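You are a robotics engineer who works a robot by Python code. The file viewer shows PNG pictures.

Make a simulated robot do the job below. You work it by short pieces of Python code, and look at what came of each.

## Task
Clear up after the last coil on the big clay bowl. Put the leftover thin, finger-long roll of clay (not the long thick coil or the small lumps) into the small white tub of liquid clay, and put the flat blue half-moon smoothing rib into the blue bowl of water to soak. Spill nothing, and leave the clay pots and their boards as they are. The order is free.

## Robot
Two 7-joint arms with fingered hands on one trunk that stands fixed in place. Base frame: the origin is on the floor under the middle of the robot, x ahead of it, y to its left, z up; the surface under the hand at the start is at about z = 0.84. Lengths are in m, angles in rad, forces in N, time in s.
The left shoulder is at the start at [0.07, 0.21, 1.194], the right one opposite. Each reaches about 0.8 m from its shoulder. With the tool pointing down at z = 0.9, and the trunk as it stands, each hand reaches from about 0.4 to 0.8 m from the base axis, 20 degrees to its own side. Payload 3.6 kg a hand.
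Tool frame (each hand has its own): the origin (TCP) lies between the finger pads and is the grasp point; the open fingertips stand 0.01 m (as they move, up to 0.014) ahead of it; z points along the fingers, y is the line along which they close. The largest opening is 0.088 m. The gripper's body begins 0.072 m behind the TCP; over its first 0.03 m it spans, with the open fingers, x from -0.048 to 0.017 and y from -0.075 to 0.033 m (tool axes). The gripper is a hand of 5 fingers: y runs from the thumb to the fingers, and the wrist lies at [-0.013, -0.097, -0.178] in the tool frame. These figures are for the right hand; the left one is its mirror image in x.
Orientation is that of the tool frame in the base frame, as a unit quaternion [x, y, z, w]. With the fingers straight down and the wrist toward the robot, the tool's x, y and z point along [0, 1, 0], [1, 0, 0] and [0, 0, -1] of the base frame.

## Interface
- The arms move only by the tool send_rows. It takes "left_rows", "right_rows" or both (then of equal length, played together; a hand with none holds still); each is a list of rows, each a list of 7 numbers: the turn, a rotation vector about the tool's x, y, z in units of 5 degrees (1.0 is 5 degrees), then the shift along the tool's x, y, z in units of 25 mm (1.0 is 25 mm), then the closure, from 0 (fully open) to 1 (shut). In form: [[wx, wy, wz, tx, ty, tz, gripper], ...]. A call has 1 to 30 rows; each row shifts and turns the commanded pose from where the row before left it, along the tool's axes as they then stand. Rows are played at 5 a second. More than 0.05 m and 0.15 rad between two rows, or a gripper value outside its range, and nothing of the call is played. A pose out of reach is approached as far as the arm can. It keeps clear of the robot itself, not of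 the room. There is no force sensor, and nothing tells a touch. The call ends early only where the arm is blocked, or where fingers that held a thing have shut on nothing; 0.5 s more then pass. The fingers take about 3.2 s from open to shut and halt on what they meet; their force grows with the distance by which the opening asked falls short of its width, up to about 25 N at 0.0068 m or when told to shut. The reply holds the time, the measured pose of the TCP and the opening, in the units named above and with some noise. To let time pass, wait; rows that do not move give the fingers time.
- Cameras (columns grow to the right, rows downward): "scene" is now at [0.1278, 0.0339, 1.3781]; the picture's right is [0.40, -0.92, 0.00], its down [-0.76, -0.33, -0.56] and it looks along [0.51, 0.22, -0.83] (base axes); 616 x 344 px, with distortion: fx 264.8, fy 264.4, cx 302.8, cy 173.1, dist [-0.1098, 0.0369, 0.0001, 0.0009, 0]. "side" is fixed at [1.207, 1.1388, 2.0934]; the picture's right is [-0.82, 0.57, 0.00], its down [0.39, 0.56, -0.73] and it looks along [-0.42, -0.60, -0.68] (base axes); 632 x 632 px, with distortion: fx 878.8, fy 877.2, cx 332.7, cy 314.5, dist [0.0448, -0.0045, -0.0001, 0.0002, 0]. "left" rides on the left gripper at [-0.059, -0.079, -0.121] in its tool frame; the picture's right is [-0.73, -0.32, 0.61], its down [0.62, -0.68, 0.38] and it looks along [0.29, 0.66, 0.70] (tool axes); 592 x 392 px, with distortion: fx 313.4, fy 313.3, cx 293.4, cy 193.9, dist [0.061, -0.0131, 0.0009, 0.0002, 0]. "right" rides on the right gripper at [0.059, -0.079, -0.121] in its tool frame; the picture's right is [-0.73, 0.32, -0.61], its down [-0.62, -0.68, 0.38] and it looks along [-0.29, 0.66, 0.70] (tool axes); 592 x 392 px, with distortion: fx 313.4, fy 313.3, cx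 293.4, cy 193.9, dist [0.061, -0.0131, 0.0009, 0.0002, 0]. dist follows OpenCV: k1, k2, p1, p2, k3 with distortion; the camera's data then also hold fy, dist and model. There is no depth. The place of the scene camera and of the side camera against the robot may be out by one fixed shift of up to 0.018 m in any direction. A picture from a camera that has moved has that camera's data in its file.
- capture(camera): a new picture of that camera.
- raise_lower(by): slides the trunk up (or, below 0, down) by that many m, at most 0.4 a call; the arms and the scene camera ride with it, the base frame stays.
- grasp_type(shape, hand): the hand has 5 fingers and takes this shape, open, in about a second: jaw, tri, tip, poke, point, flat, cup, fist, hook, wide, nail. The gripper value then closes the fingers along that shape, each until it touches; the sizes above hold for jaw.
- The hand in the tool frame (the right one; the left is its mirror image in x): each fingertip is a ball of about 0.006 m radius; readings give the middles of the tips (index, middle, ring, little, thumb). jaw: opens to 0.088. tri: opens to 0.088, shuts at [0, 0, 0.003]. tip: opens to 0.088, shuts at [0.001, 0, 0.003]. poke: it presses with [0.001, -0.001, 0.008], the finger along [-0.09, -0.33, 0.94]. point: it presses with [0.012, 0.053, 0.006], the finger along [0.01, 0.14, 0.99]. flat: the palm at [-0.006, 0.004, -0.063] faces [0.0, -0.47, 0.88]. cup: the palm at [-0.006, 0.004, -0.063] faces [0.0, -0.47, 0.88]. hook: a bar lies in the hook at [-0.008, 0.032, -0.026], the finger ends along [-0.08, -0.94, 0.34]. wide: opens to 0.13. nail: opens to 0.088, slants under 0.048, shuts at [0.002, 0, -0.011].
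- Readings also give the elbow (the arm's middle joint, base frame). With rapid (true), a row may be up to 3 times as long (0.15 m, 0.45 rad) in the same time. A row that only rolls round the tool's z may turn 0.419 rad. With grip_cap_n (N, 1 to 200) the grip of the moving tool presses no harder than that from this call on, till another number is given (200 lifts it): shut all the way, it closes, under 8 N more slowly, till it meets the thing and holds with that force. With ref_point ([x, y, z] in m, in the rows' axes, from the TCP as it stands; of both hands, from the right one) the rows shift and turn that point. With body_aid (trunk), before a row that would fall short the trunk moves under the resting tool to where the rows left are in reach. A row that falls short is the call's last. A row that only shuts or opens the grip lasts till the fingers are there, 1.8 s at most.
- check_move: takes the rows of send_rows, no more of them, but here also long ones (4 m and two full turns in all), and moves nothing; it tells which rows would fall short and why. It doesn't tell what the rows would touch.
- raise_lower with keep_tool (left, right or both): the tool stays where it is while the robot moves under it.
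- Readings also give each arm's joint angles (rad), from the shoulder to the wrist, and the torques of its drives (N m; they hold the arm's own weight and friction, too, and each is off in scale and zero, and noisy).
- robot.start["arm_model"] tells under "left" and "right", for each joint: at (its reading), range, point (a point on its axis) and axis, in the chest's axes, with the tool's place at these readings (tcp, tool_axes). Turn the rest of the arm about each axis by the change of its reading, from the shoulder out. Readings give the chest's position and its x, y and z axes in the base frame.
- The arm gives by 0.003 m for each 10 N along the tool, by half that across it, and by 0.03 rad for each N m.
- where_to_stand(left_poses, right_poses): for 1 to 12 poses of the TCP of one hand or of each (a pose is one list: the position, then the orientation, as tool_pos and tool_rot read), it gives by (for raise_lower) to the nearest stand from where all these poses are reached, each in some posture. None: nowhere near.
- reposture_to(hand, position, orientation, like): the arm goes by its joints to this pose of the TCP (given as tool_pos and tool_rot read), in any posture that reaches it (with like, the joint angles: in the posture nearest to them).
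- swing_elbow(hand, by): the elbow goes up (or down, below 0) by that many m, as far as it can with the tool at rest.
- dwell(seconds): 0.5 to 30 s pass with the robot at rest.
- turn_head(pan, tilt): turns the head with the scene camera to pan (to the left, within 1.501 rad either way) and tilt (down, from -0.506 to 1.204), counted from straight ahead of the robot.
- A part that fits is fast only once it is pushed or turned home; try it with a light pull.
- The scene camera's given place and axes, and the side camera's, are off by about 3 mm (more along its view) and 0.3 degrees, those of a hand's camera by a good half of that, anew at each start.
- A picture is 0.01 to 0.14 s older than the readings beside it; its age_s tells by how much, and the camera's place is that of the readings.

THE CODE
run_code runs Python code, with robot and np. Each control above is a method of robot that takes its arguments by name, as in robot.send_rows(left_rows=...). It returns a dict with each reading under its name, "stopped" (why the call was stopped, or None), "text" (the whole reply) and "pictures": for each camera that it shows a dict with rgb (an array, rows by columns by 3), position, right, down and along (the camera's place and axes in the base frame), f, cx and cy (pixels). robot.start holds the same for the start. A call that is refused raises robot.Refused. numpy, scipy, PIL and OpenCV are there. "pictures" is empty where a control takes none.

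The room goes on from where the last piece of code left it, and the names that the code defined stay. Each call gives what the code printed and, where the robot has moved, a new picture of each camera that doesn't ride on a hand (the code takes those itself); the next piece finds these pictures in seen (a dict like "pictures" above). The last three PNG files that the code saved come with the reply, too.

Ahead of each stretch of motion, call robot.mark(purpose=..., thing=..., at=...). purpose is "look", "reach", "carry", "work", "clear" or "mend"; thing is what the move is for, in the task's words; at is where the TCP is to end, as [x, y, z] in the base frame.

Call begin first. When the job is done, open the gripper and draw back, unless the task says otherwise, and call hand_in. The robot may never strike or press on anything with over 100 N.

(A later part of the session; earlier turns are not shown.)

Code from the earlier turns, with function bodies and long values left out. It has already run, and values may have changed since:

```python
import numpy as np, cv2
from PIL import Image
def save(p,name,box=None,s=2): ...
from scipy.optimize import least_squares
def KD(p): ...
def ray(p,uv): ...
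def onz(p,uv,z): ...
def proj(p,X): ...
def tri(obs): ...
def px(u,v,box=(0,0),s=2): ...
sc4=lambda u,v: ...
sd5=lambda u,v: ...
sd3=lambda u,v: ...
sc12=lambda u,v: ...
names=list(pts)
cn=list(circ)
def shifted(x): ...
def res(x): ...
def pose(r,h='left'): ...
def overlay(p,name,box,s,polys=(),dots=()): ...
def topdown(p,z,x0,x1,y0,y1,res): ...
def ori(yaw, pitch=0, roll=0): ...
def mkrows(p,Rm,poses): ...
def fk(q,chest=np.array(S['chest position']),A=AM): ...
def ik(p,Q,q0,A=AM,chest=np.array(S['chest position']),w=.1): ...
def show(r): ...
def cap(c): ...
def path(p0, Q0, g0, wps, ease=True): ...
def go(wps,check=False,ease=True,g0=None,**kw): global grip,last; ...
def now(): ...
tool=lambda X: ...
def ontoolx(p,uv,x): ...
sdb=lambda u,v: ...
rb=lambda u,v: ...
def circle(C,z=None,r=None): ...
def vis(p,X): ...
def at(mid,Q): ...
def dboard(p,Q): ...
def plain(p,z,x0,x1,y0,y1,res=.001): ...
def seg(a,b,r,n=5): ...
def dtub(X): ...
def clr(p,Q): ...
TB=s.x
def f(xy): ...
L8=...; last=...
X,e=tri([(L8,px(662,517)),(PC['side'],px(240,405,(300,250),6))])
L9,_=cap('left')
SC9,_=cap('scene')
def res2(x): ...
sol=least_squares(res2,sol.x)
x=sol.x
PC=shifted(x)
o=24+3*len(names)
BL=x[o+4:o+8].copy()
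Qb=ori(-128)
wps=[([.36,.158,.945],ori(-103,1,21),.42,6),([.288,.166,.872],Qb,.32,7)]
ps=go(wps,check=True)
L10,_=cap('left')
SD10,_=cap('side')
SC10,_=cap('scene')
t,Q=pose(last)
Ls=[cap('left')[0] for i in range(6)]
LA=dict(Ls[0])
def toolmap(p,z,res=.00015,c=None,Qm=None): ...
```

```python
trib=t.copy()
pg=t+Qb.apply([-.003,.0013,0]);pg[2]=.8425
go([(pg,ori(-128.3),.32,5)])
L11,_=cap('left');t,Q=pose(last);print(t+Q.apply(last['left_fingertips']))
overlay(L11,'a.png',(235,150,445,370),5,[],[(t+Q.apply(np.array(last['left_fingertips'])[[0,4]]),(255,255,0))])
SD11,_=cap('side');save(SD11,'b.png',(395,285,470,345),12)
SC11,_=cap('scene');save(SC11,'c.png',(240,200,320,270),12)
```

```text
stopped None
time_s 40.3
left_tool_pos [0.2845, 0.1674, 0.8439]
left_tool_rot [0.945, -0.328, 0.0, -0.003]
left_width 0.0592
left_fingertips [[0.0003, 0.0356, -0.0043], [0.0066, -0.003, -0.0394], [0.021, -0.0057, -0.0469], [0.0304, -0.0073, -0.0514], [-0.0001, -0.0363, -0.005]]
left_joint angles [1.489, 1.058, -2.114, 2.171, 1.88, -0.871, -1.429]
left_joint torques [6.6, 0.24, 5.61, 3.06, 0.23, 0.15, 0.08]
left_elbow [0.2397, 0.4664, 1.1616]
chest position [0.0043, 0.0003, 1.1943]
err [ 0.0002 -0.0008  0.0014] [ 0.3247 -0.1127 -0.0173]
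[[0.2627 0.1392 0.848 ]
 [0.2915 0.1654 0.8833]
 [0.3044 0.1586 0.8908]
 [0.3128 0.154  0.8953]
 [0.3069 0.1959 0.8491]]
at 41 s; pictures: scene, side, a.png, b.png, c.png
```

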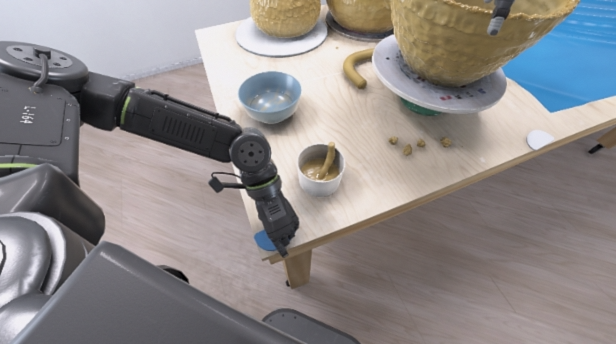

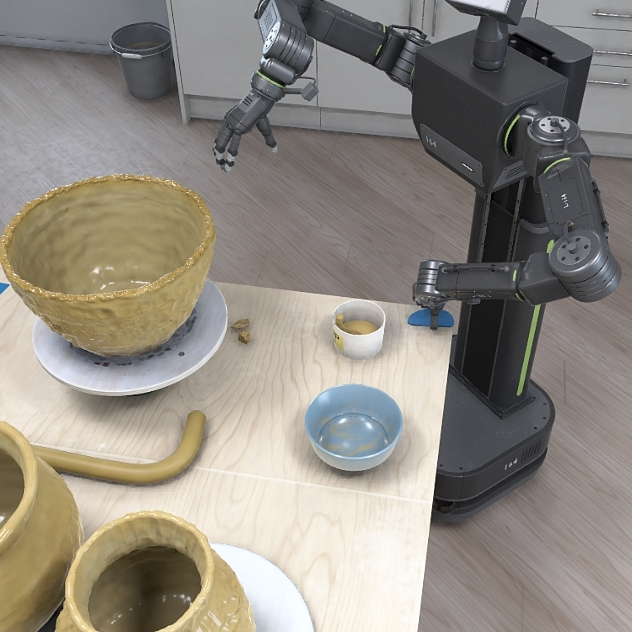

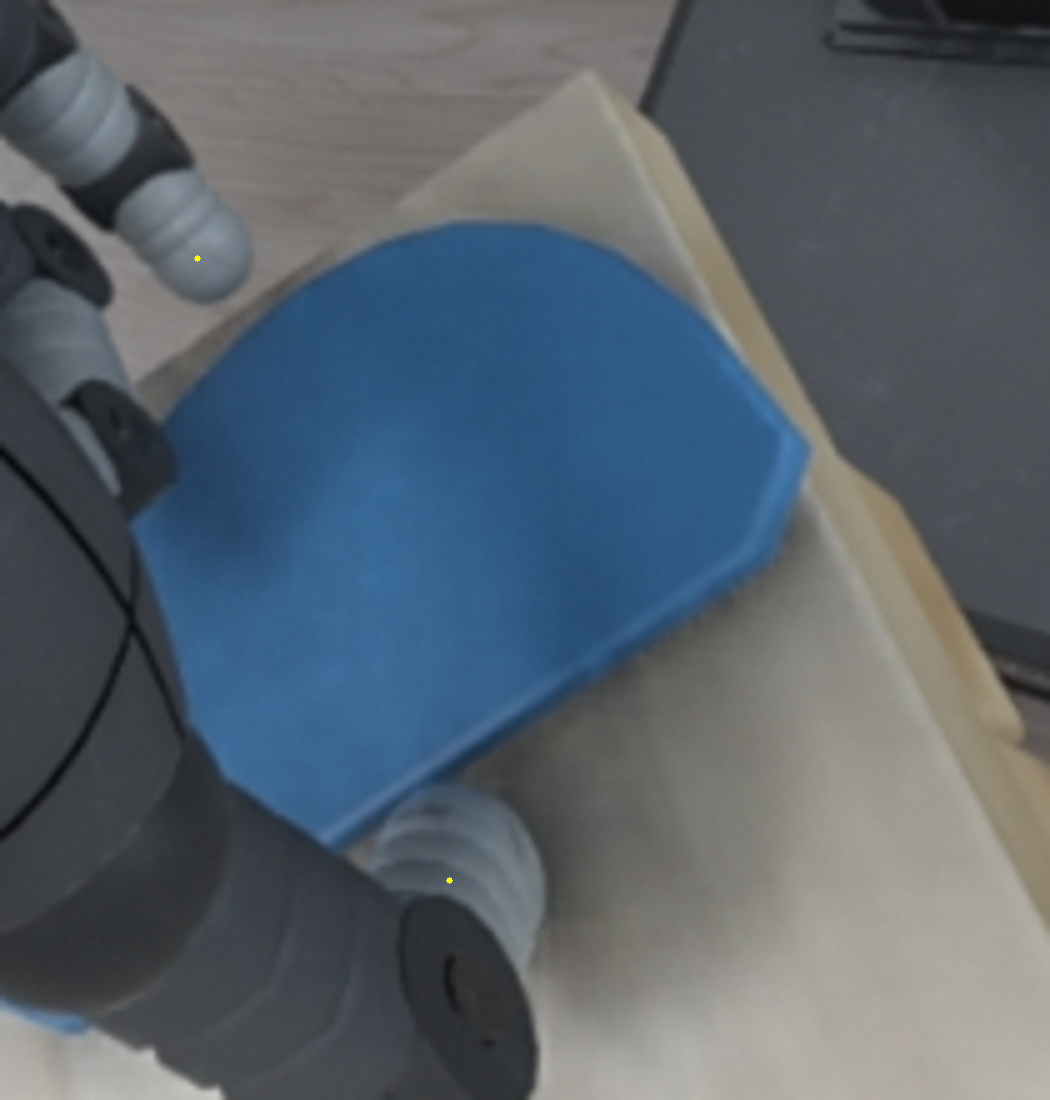

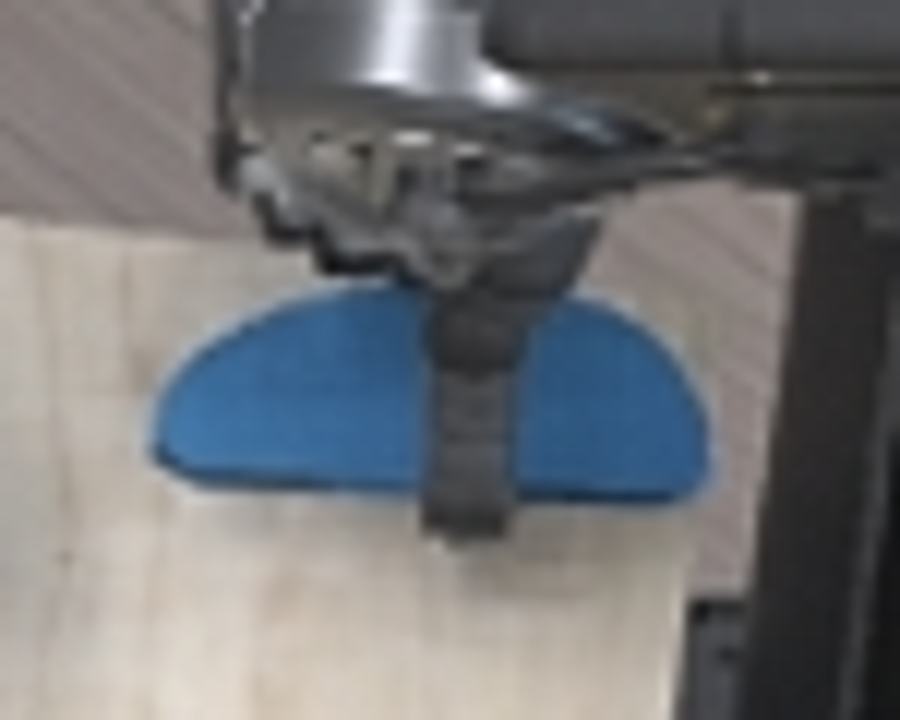

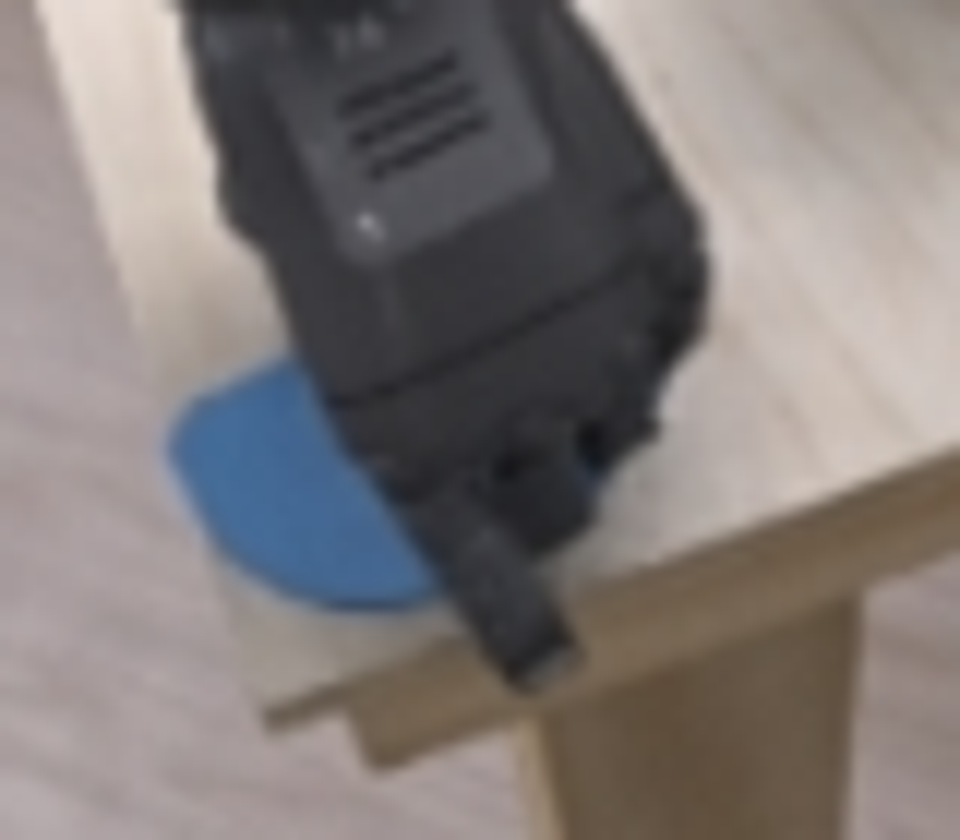

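```python
a5=lambda u,v:px(u,v,(235,150),5);a6=lambda u,v:px(u,v,(255,170),6)
print('corner',tri([(LA,a6(754,77)),(L11,a5(587,69))]),tri([(L11,a5(587,69)),(PC['scene'],sc12(320,775))]))
print('ribcorner',tri([(LA,a6(1016,495)),(L11,a5(812,448))]))
Image.fromarray(np.hstack([toolmap(L11,.844),toolmap(L11,.84)])).save('b.png')
```

```text
corner (array([0.2334, 0.1761, 0.8424]), [array([ 0.1, -0.2]), array([-0.1,  0.2])]) (array([0.2308, 0.175 , 0.8398]), [array([ 2.2, -2.1]), array([ 0.6, -0.4])])
ribcorner (array([0.2648, 0.2104, 0.8425]), [array([ 0.2, -0.4]), array([-0.2,  0.4])])
at 41 s; pictures: b.png
```

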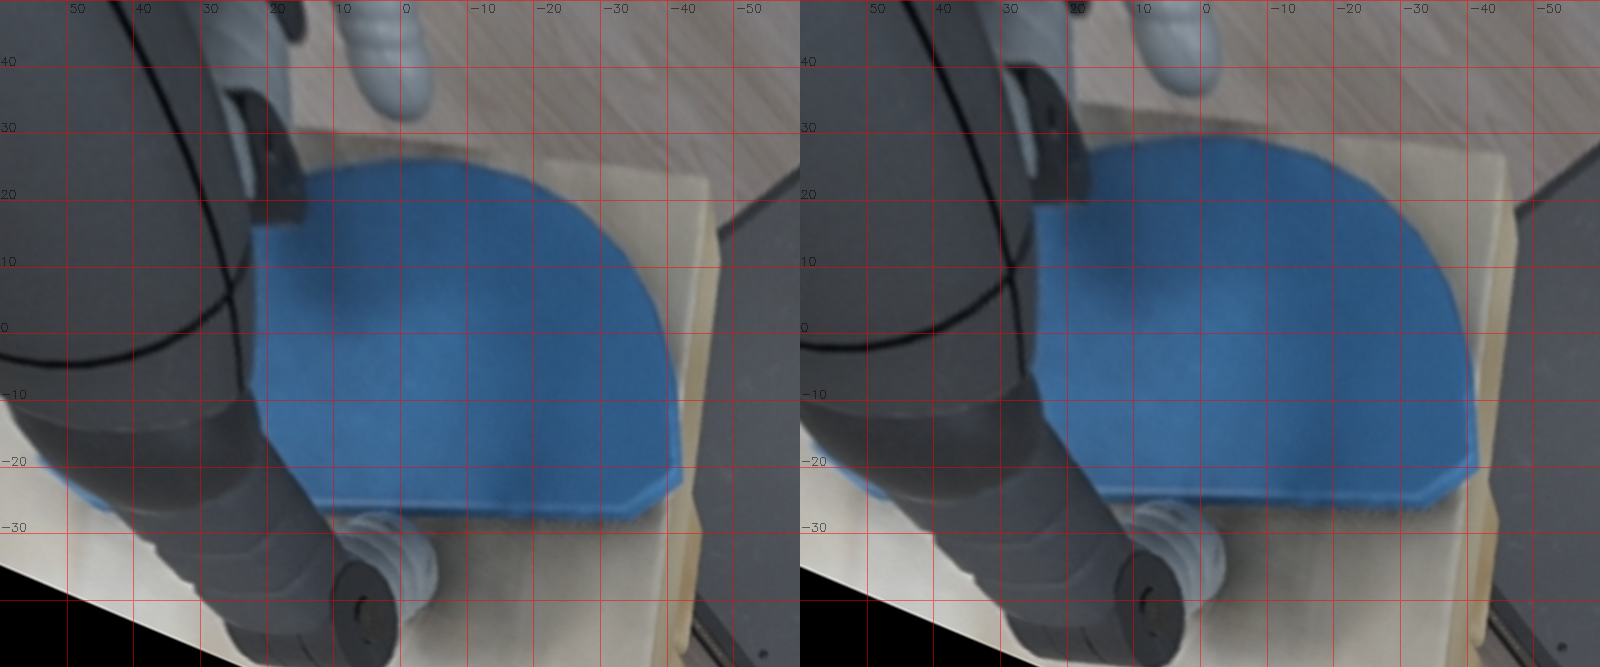

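```python
rows=[[0,0,0,-.0003/.025,-.0004/.025,.0025/.025,.37],[0,0,0,-.0003/.025,-.0003/.025,.003/.025,.37]]
last=robot.send_rows(left_rows=rows,grip_cap_n=5);grip=.37;show(last);t,Q=pose(last)
F=t+Q.apply(np.array(last['left_fingertips'])[[0,4]]);print(F)
L12,_=cap('left');save(L12,'a.png',(235,150,445,370),4.5)
if last['stopped'] is None and F[:,2].max()<.8482 and F[:,2].min()>.8435:
    last=robot.send_rows(left_rows=[[0,0,0,0,0,.002/.025,1],[0,0,0,0,0,0,1]],grip_cap_n=5);grip=1.;show(last);t,Q=pose(last)
    print(t+Q.apply(np.array(last['left_fingertips'])[[0,4]]))
    L13,_=cap('left');save(L13,'b.png',(235,150,445,370),4.5)
```

```text
stopped None
time_s 45.9
left_tool_pos [0.285, 0.1689, 0.8416]
left_tool_rot [0.945, -0.328, 0.002, -0.007]
left_width 0.0567
left_fingertips [[-0.0005, 0.0332, -0.0058], [0.0073, -0.0029, -0.0419], [0.0209, -0.0061, -0.0489], [0.0297, -0.0072, -0.0526], [-0.0004, -0.0342, -0.0073]]
left_joint angles [1.482, 1.054, -2.115, 2.168, 1.868, -0.864, -1.424]
left_joint torques [5.71, -0.18, 3.58, 1.53, -0.16, 0.22, 0.01]
left_elbow [0.2431, 0.4623, 1.1641]
chest position [0.0018, 0.0001, 1.1946]
[[0.264  0.1431 0.8469]
 [0.3058 0.1959 0.8494]]
at 46 s; pictures: scene, side, a.png
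```

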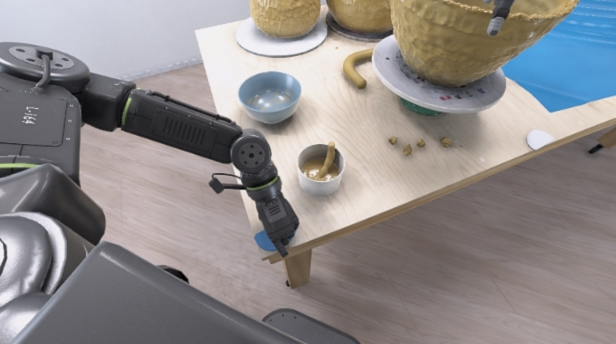

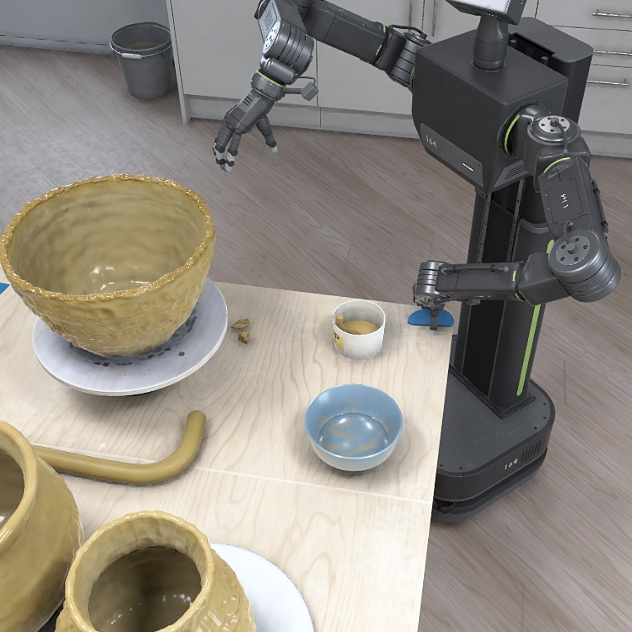

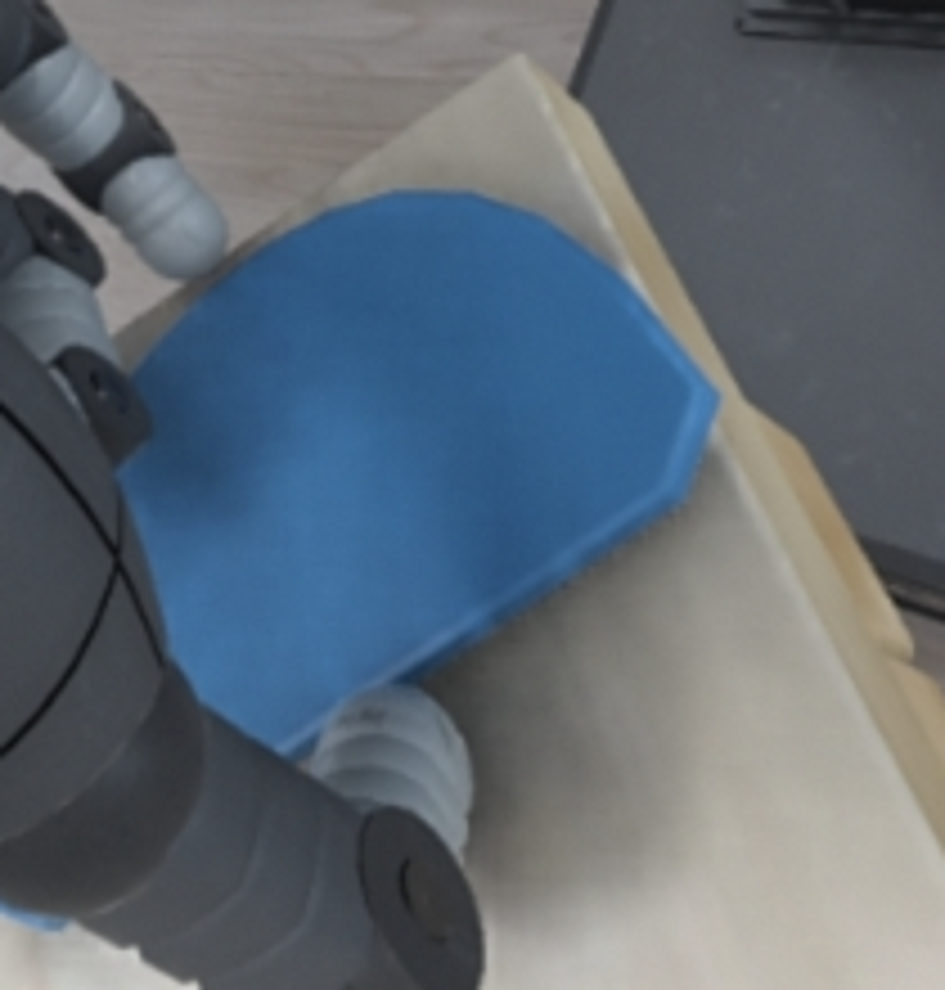

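```python
last=robot.send_rows(left_rows=[[0,0,0,0,0,0,1],[0,0,0,0,0,0,1]],grip_cap_n=5);grip=1.;show(last);t,Q=pose(last)
print(t+Q.apply(np.array(last['left_fingertips'])[[0,4]]))
L13,_=cap('left');save(L13,'b.png',(235,150,445,370),4.5)
```

```text
stopped None
time_s 50.8
left_tool_pos [0.2837, 0.1673, 0.8401]
left_tool_rot [0.945, -0.328, 0.0, -0.003]
left_width 0.0548
left_fingertips [[-0.0002, 0.0327, -0.0065], [0.007, -0.0031, -0.0468], [0.0206, -0.0051, -0.0531], [0.0299, -0.0075, -0.0564], [-0.0004, -0.0308, -0.008]]
left_joint angles [1.478, 1.054, -2.115, 2.168, 1.869, -0.862, -1.428]
left_joint torques [6.1, 1.02, 4.44, 1.45, -0.11, -0.34, 0.05]
left_elbow [0.2416, 0.4658, 1.163]
chest position [0.0022, -0.0001, 1.1945]
[[0.2633 0.1417 0.8464]
 [0.3025 0.1917 0.8483]]
at 51 s; pictures: scene, side, b.png
```

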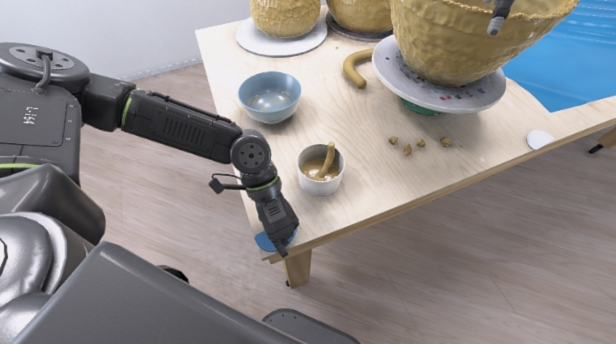

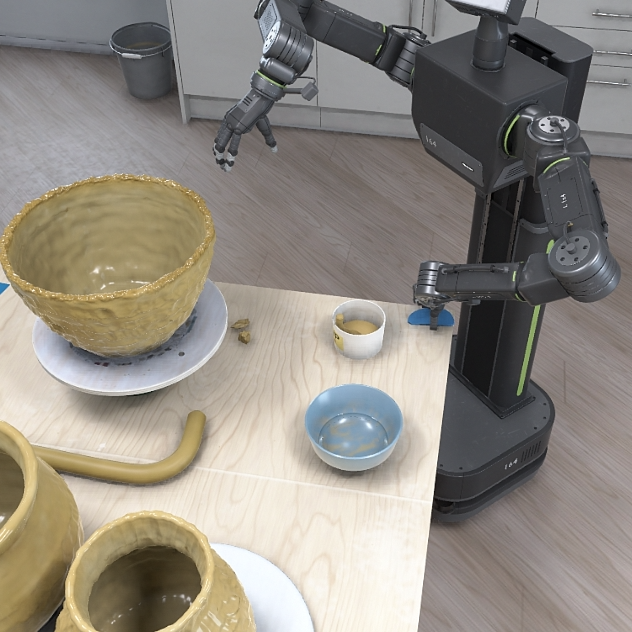

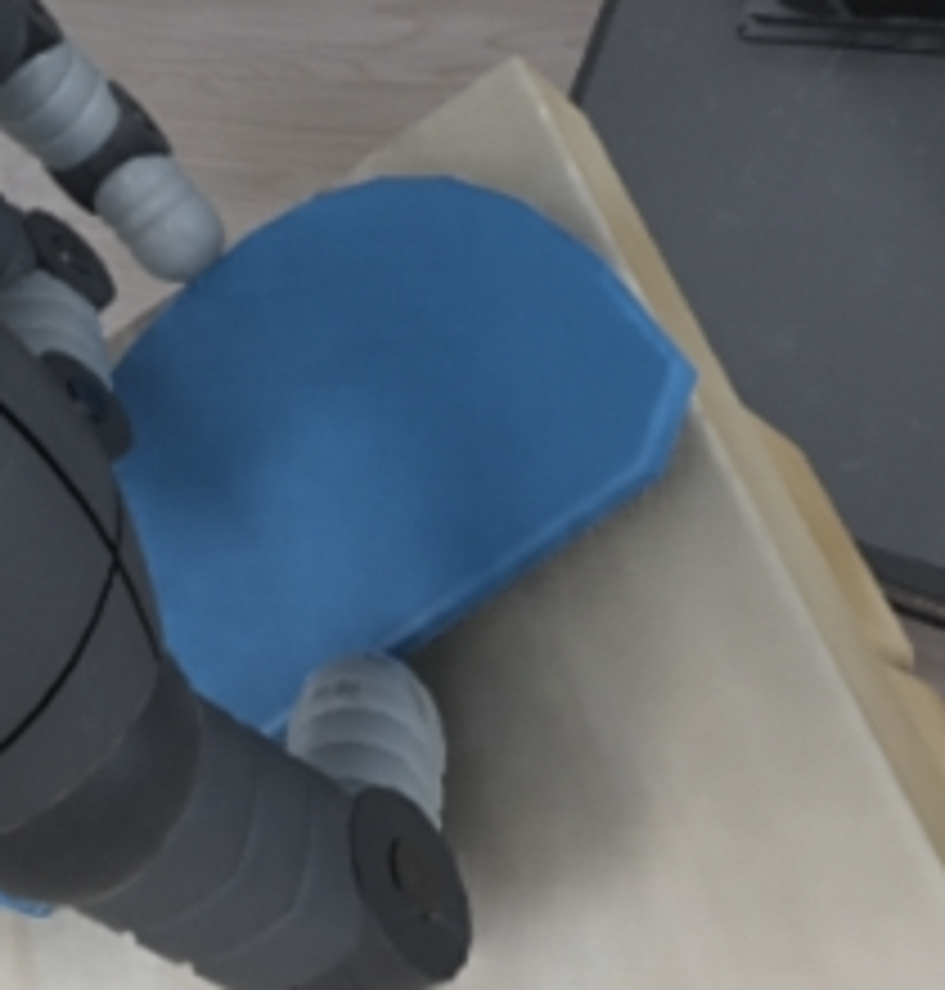

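```python
Image.fromarray(np.hstack([toolmap(L13,.844),toolmap(L13,.84)])).save('a.png')
robot.mark(purpose='carry',thing='flat blue half-moon smoothing rib',at=[.617,.349,.875])
rows=[[0,0,0,0,dy/.025,-dz/.025,1] for dy,dz in [(-.0005,.001),(-.0005,.0015),(-.0005,.002),(-.001,.004),(-.002,.006),(-.002,.006)]]
last=robot.send_rows(left_rows=rows);show(last);t,Q=pose(last)
L14,_=cap('left');save(L14,'b.png',(235,150,445,370),4.5)
SD14,_=cap('side');save(SD14,'c.png',(395,285,470,345),12)
```

```text
stopped None
time_s 53.0
left_tool_pos [0.2886, 0.1734, 0.8578]
left_tool_rot [0.945, -0.328, -0.001, -0.002]
left_width 0.0542
left_fingertips [[0.0002, 0.0289, -0.0069], [0.0073, -0.0024, -0.0474], [0.0212, -0.0036, -0.0537], [0.0312, -0.0053, -0.0581], [0.0003, -0.0303, -0.0074]]
left_joint angles [1.513, 1.091, -2.089, 2.187, 1.904, -0.916, -1.435]
left_joint torques [7.64, 0.03, 6.74, 2.74, 0.32, 0.07, 0.12]
left_elbow [0.2334, 0.4703, 1.1696]
chest position [0.0034, 0.0009, 1.1942]
at 54 s; pictures: scene, side, a.png, b.png, c.png
```

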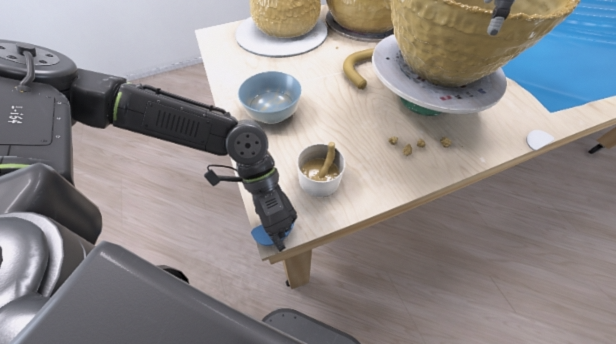

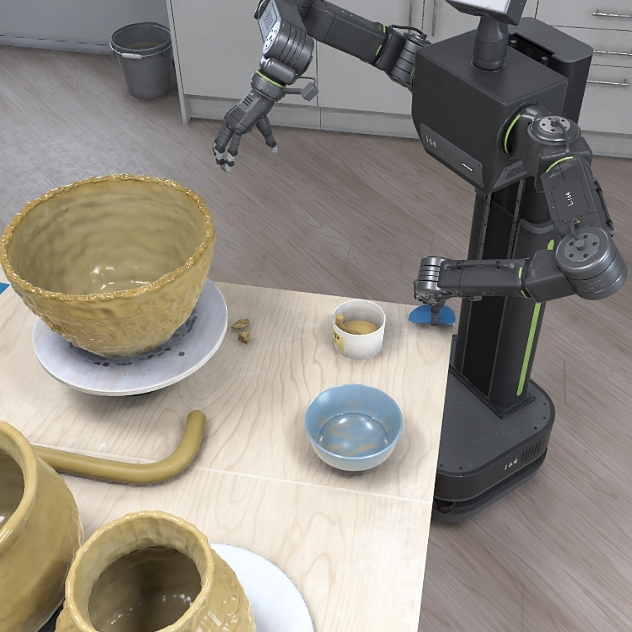

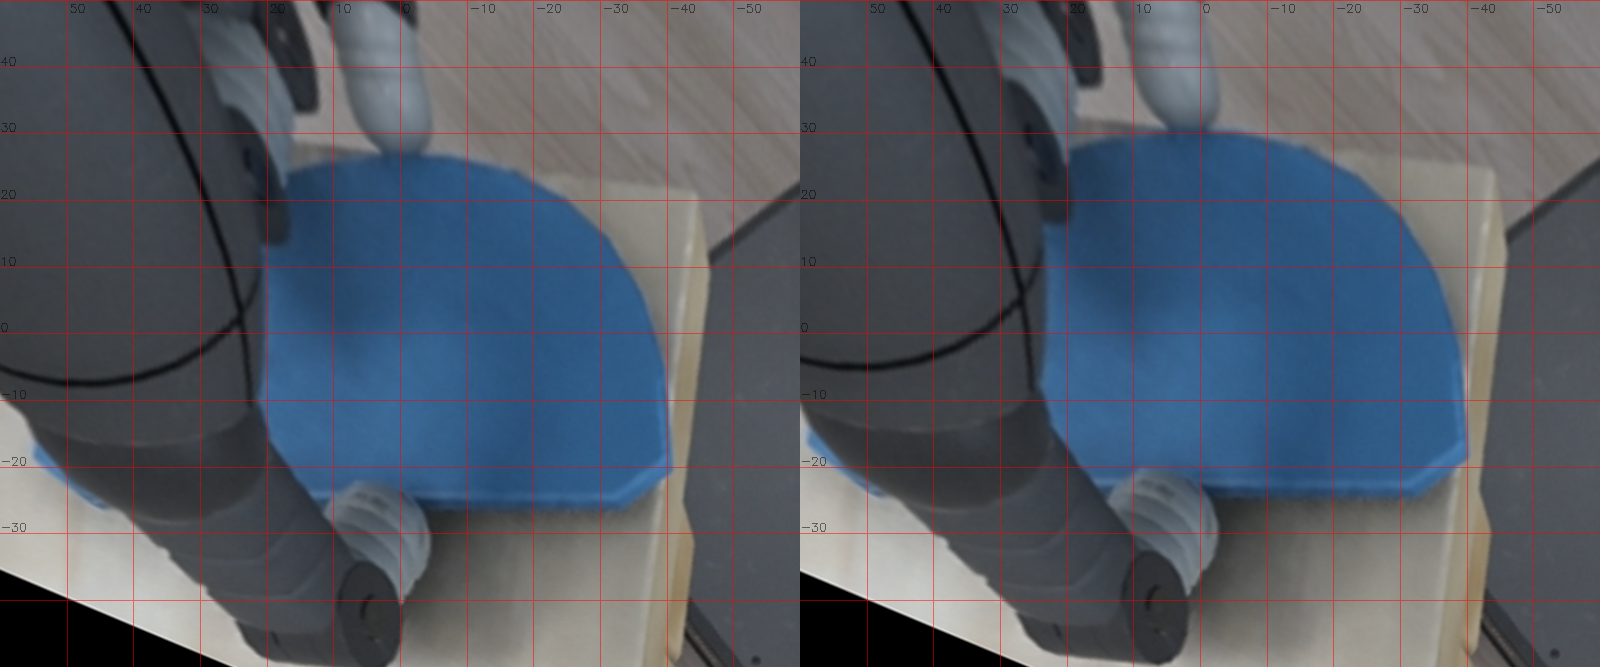

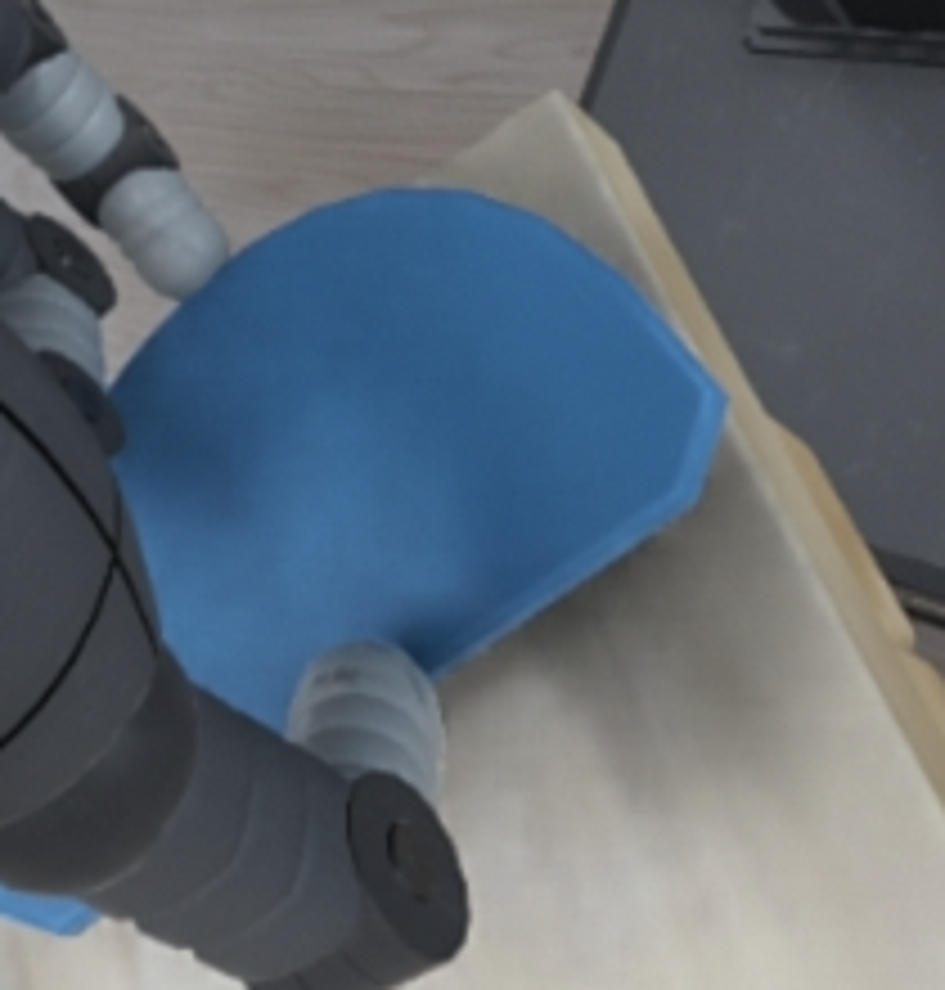

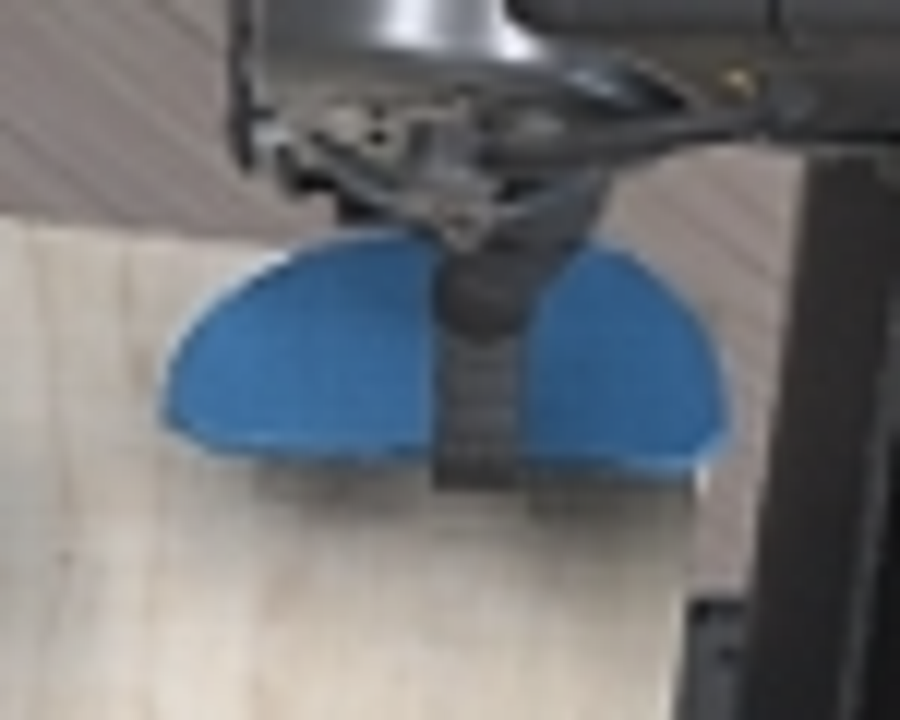

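```python
L15,_=cap('left');save(L15,'b.png',(235,150,445,370),4.5)
def blue(p):
    a=p['rgb'].astype(float);return ((a[...,2]-a[...,0])/(a.sum(2)+1)>.17)
for p in [L13,L14,L15]:
    m=blue(p)[150:370,235:445];yy,xx=np.nonzero(m);print(m.sum(),xx.mean(),yy.mean())
SC15,_=cap('scene');save(SC15,'c.png',(240,200,320,270),12)
a45=lambda u,v:px(u,v,(235,150),4.5);s12=lambda u,v:px(u,v,(395,285),12)
# pose of the rib in the hand from its outline
def outline(p):
    m=cv2.morphologyEx(blue(p).astype(np.uint8),cv2.MORPH_OPEN,np.ones((3,3),np.uint8));c=max(cv2.findContours(m,cv2.RETR_EXTERNAL,cv2.CHAIN_APPROX_NONE)[0],key=len)[:,0];return c
for n,a,b in [('corner',(728,398),(728,440)),('corner2',(697,507),(690,475)),('far',(72,935),(205,455))]:
    X,e=tri([(L14,a45(*a)),(PC['side'],s12(*b))]);print(n,X,tool(X),e)
```

```text
10477 83.4810537367567 95.21952849098024
11116 86.75575746671464 98.24739114789493
11096 86.65807498197549 98.0629956741168
corner [0.2684 0.218  0.861 ] [-0.0435 -0.0225 -0.003 ] [array([ 1.4, -0.1]), array([-0.2, -0.1])]
corner2 [0.2778 0.2183 0.8589] [-0.0363 -0.0286 -0.0009] [array([ 3.8, -0. ]), array([-0.6, -0.4])]
far [0.3403 0.1669 0.8569] [ 0.0446 -0.0269  0.0009] [array([1.4, 0.8]), array([-0.2, -0.3])]
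at 58 s; pictures: b.png, c.png
```

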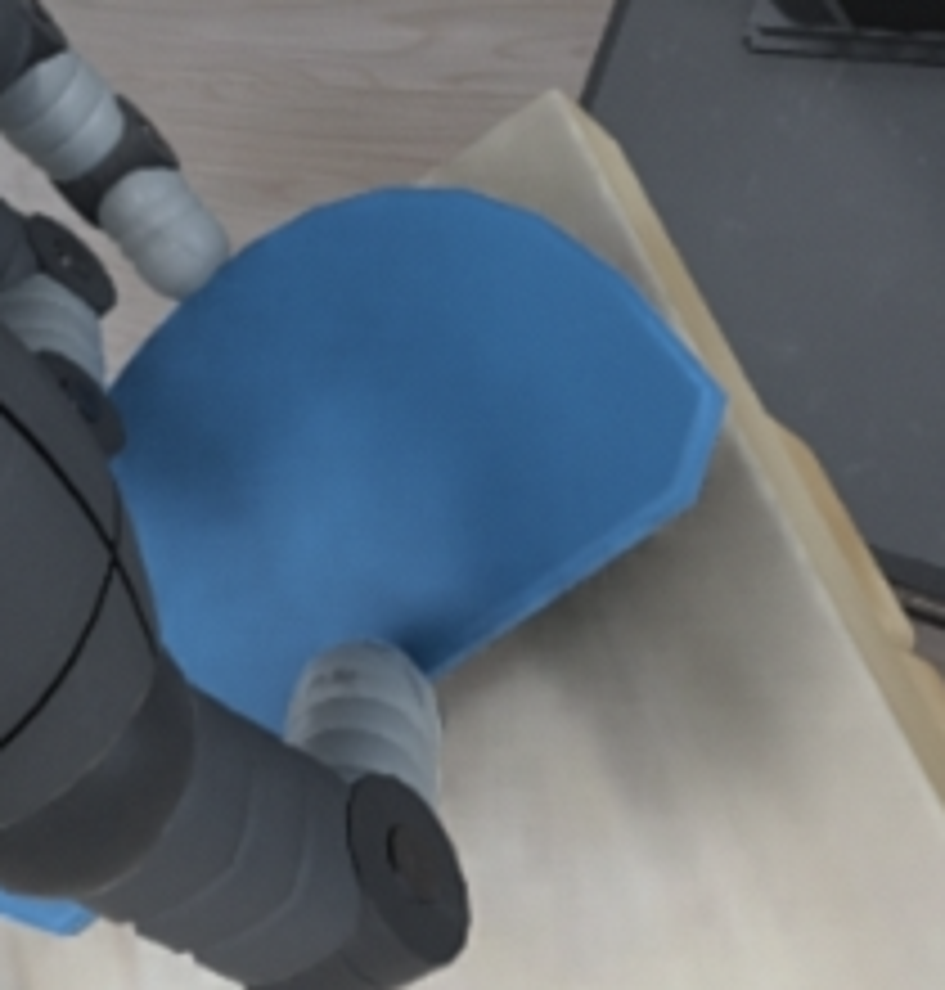

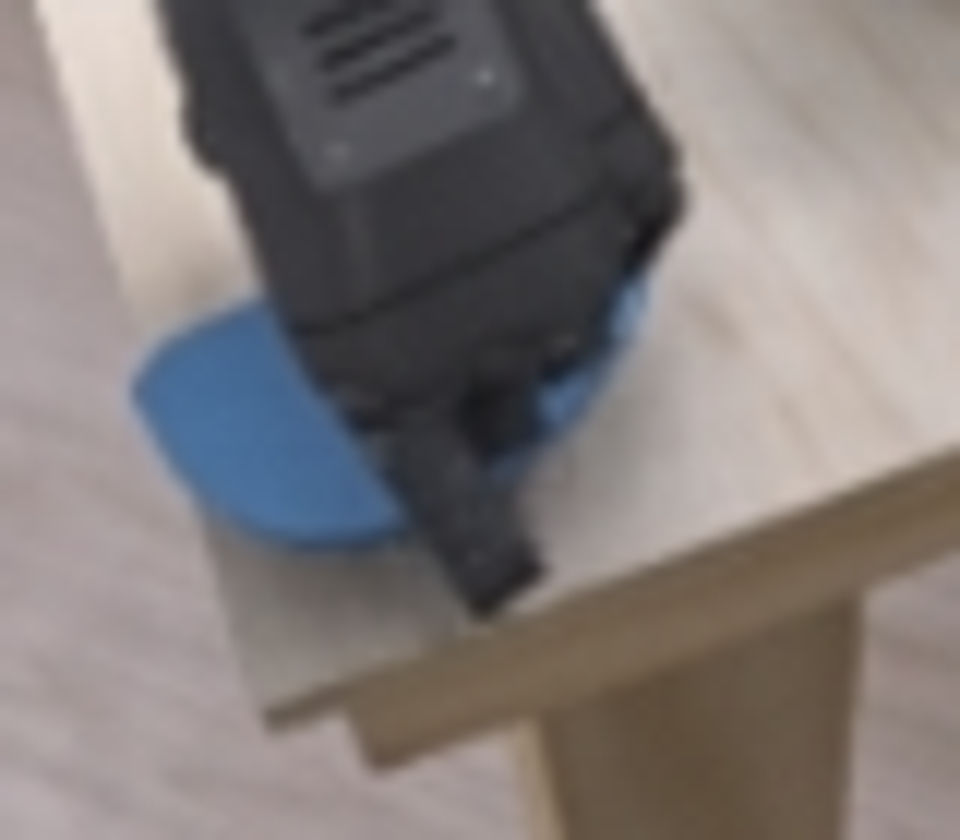

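```python
wl=[('left',px(*u)) for u in [(688,455),(715,392),(775,365),(830,388),(848,440),(760,524),(710,503)]]+[('side',sd5(*u)) for u in [(194,850),(240,755),(365,714),(490,758),(540,850)]]
s=least_squares(lambda c:[(np.linalg.norm(onz(PC[k],u,c[2])[:2]-c[:2])-c[3])/.001 for k,u in wl],[.617,.349,.865,.06]);WL=s.x;print(WL,s.fun.round(1))
RB=np.array([[-.043,-.022,0],[-.036,-.028,0],[.045,-.027,.003],[.053,-.02,.003],[.046,.005,0],[.025,.02,0],[0,.025,0],[-.03,.014,0],[0,0,0]])
def drim(X,C): return np.hypot(np.linalg.norm(X[:,:2]-C[:2],axis=1)-C[3],np.maximum(X[:,2]-C[2],0))
Qw=ori(-60)
wps=[([.365,.215,.925],ori(-108),1,7),([.50,.29,.946],ori(-80),1,6),([.614,.347,.938],Qw,1,7)]
ps=go(wps,check=True);cl=np.array([[drim(p+Q.apply(RB),TB).min(),drim(p+Q.apply(RB),BL).min(),clr(p,Q)[1]] for p,Q,g in ps]);print(cl.T)
if cl.min()>.017:
    go(wps)
    L16,_=cap('left')
    overlay(L16,'a.png',(0,0,592,392),2,[(vis(L16,circle(BL)),(255,0,0)),(vis(L16,circle(WL)),(0,255,0))])
    SD16,_=cap('side');save(SD16,'b.png',(280,290,460,490),5)
```

```text
[0.6171 0.3485 0.8635 0.0599] [-0.1 -0.7 -0.4 -1.1 -0.9  0.  -1.1  1.6  0.9  0.1 -0.   1.6]
every row is in reach
left fingertips at the last pose, as now bent (base frame): [[0.629, 0.321, 0.945], [0.619, 0.352, 0.986], [0.631, 0.36, 0.992], [0.639, 0.366, 0.996], [0.6, 0.372, 0.946]]
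[[0.0587 0.0528 0.045  0.0373 0.0321 0.0274 0.0262 0.0307 0.0369 0.0482 0.0592 0.0749 0.0892 0.1014 0.1168 0.134  0.1511 0.166  0.1764 0.1802]
 [0.2423 0.2335 0.2205 0.2043 0.1864 0.1678 0.1497 0.1281 0.1019 0.074  0.0479 0.0303 0.0288 0.0316 0.0299 0.0289 0.0266 0.0313 0.0384 0.0379]
 [0.0842 0.0827 0.0819 0.0824 0.0747 0.064  0.056  0.0492 0.0464 0.0502 0.0599 0.0722 0.0856 0.1007 0.1194 0.14   0.1601 0.1772 0.1891 0.1935]]
stopped None
time_s 66.1
left_tool_pos [0.6134, 0.3454, 0.9369]
left_tool_rot [0.967, 0.255, 0.002, 0.004]
left_width 0.054
left_fingertips [[0.0002, 0.0289, -0.0069], [0.0073, -0.0024, -0.0474], [0.0212, -0.0036, -0.0537], [0.0312, -0.0053, -0.0581], [-0.0007, -0.0299, -0.0084]]
left_joint angles [1.567, 0.876, -1.871, 0.97, 2.377, -1.018, -1.239]
left_joint torques [12.71, -0.06, 7.05, -0.86, 0.25, 0.17, 0.1]
left_elbow [0.2867, 0.4301, 1.1836]
chest position [0.0041, 0.0014, 1.1932]
err [-0.0006 -0.0016 -0.0011] [-0.502   0.1027  0.4545]
at 67 s; pictures: scene, side, a.png, b.png
```

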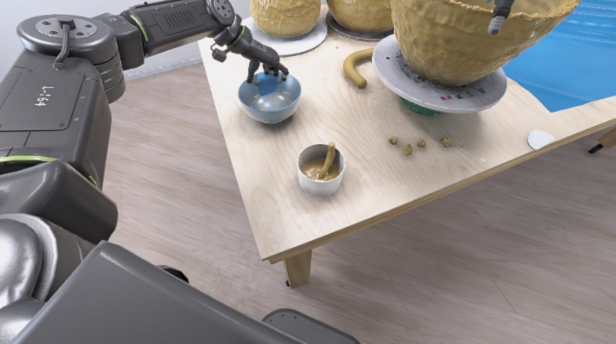

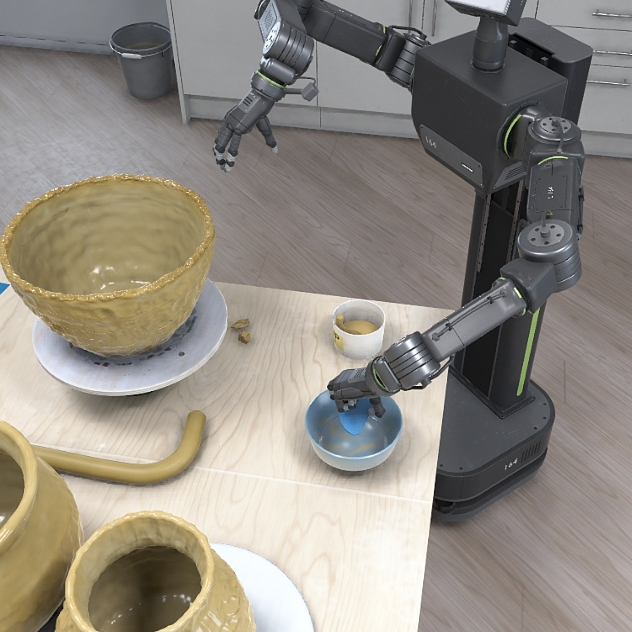

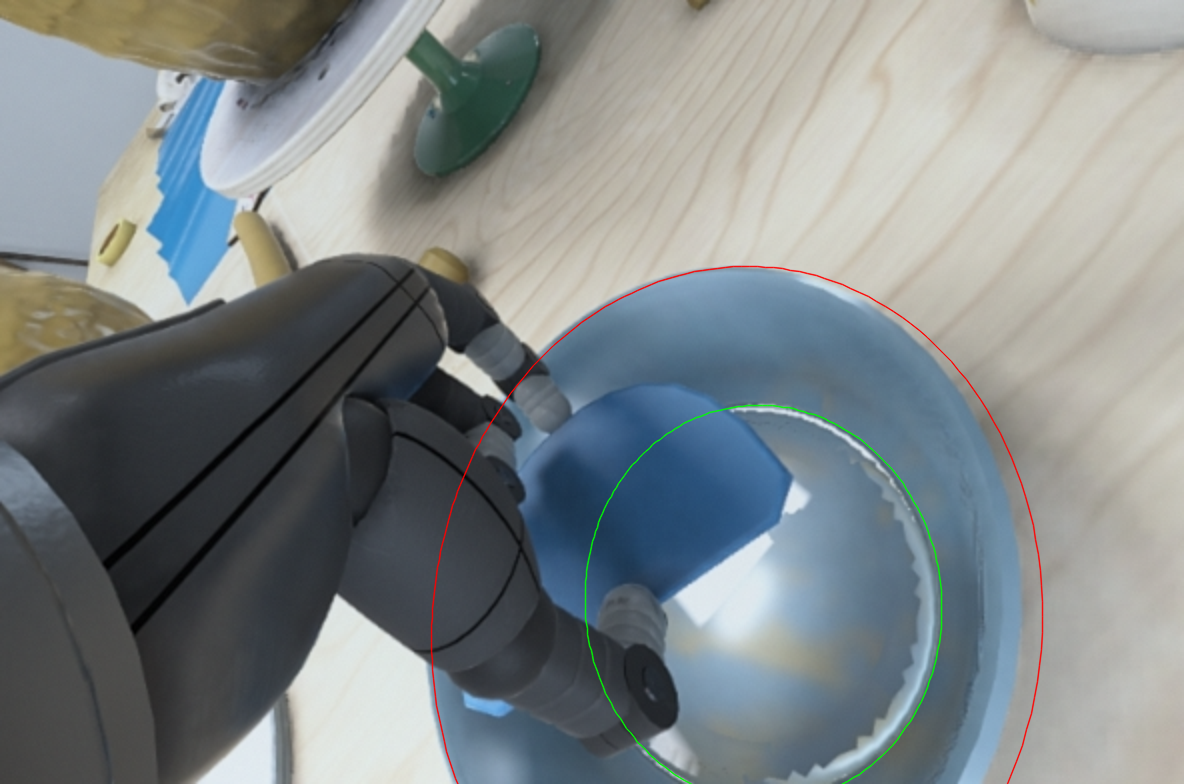

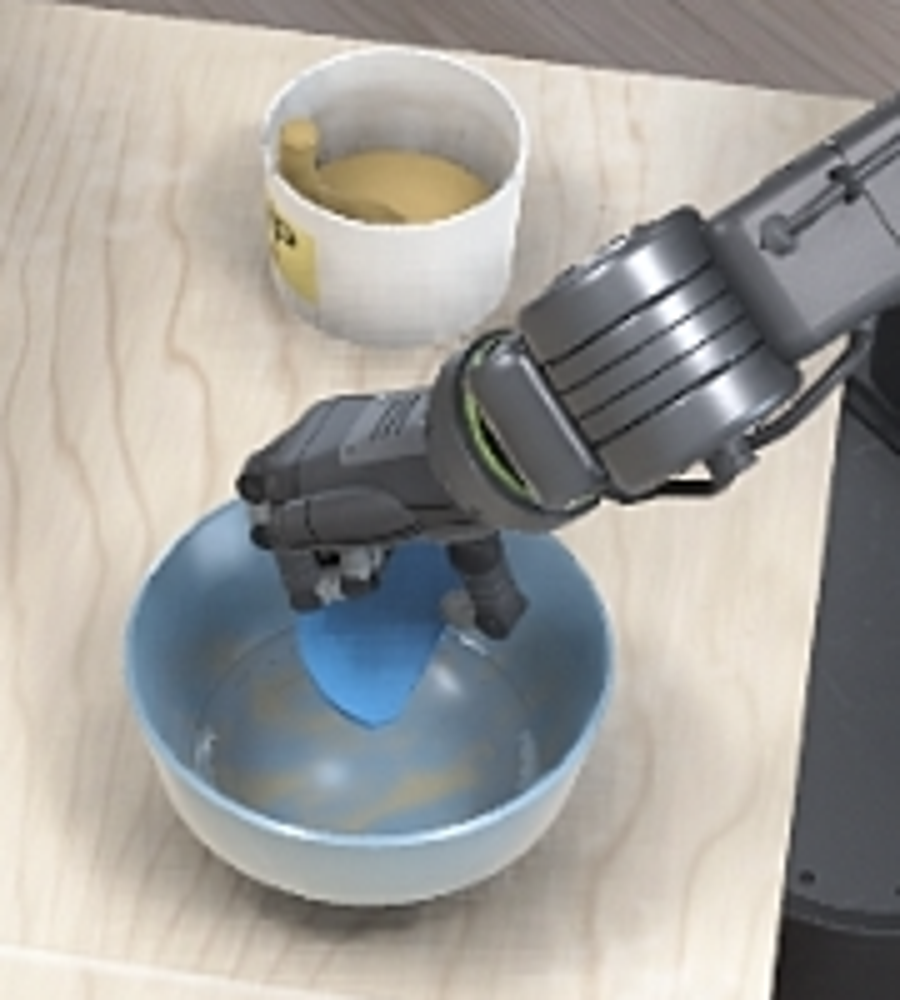

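```python
pw=np.array([.619,.350,.869])+Qw.apply([-.004,.004,0])
go([(pw,Qw,1,7)])
L17,_=cap('left');save(L17,'a.png',None,2)
SD17,_=cap('side');save(SD17,'b.png',(280,340,440,490),6)
SC17,_=cap('scene');save(SC17,'c.png',(220,40,320,135),9)
```

```text
stopped None
time_s 73.1
left_tool_pos [0.618, 0.3466, 0.8707]
left_tool_rot [0.965, 0.261, 0.0, -0.001]
left_width 0.0505
left_fingertips [[-0.0004, 0.0296, -0.0086], [0.0073, -0.0024, -0.0474], [0.0212, -0.0036, -0.0537], [0.0312, -0.0053, -0.0581], [0.0003, -0.0305, -0.0091]]
left_joint angles [1.412, 0.784, -1.85, 0.808, 2.445, -0.963, -1.37]
left_joint torques [13.16, 1.3, 6.14, -0.16, 0.25, 0.26, 0.1]
left_elbow [0.3018, 0.4044, 1.1477]
chest position [0.0042, 0.0014, 1.1934]
err [0.0005 0.0021 0.0017] [ 0.1107  0.0297 -0.2689]
at 74 s; pictures: scene, side, a.png, b.png, c.png
```

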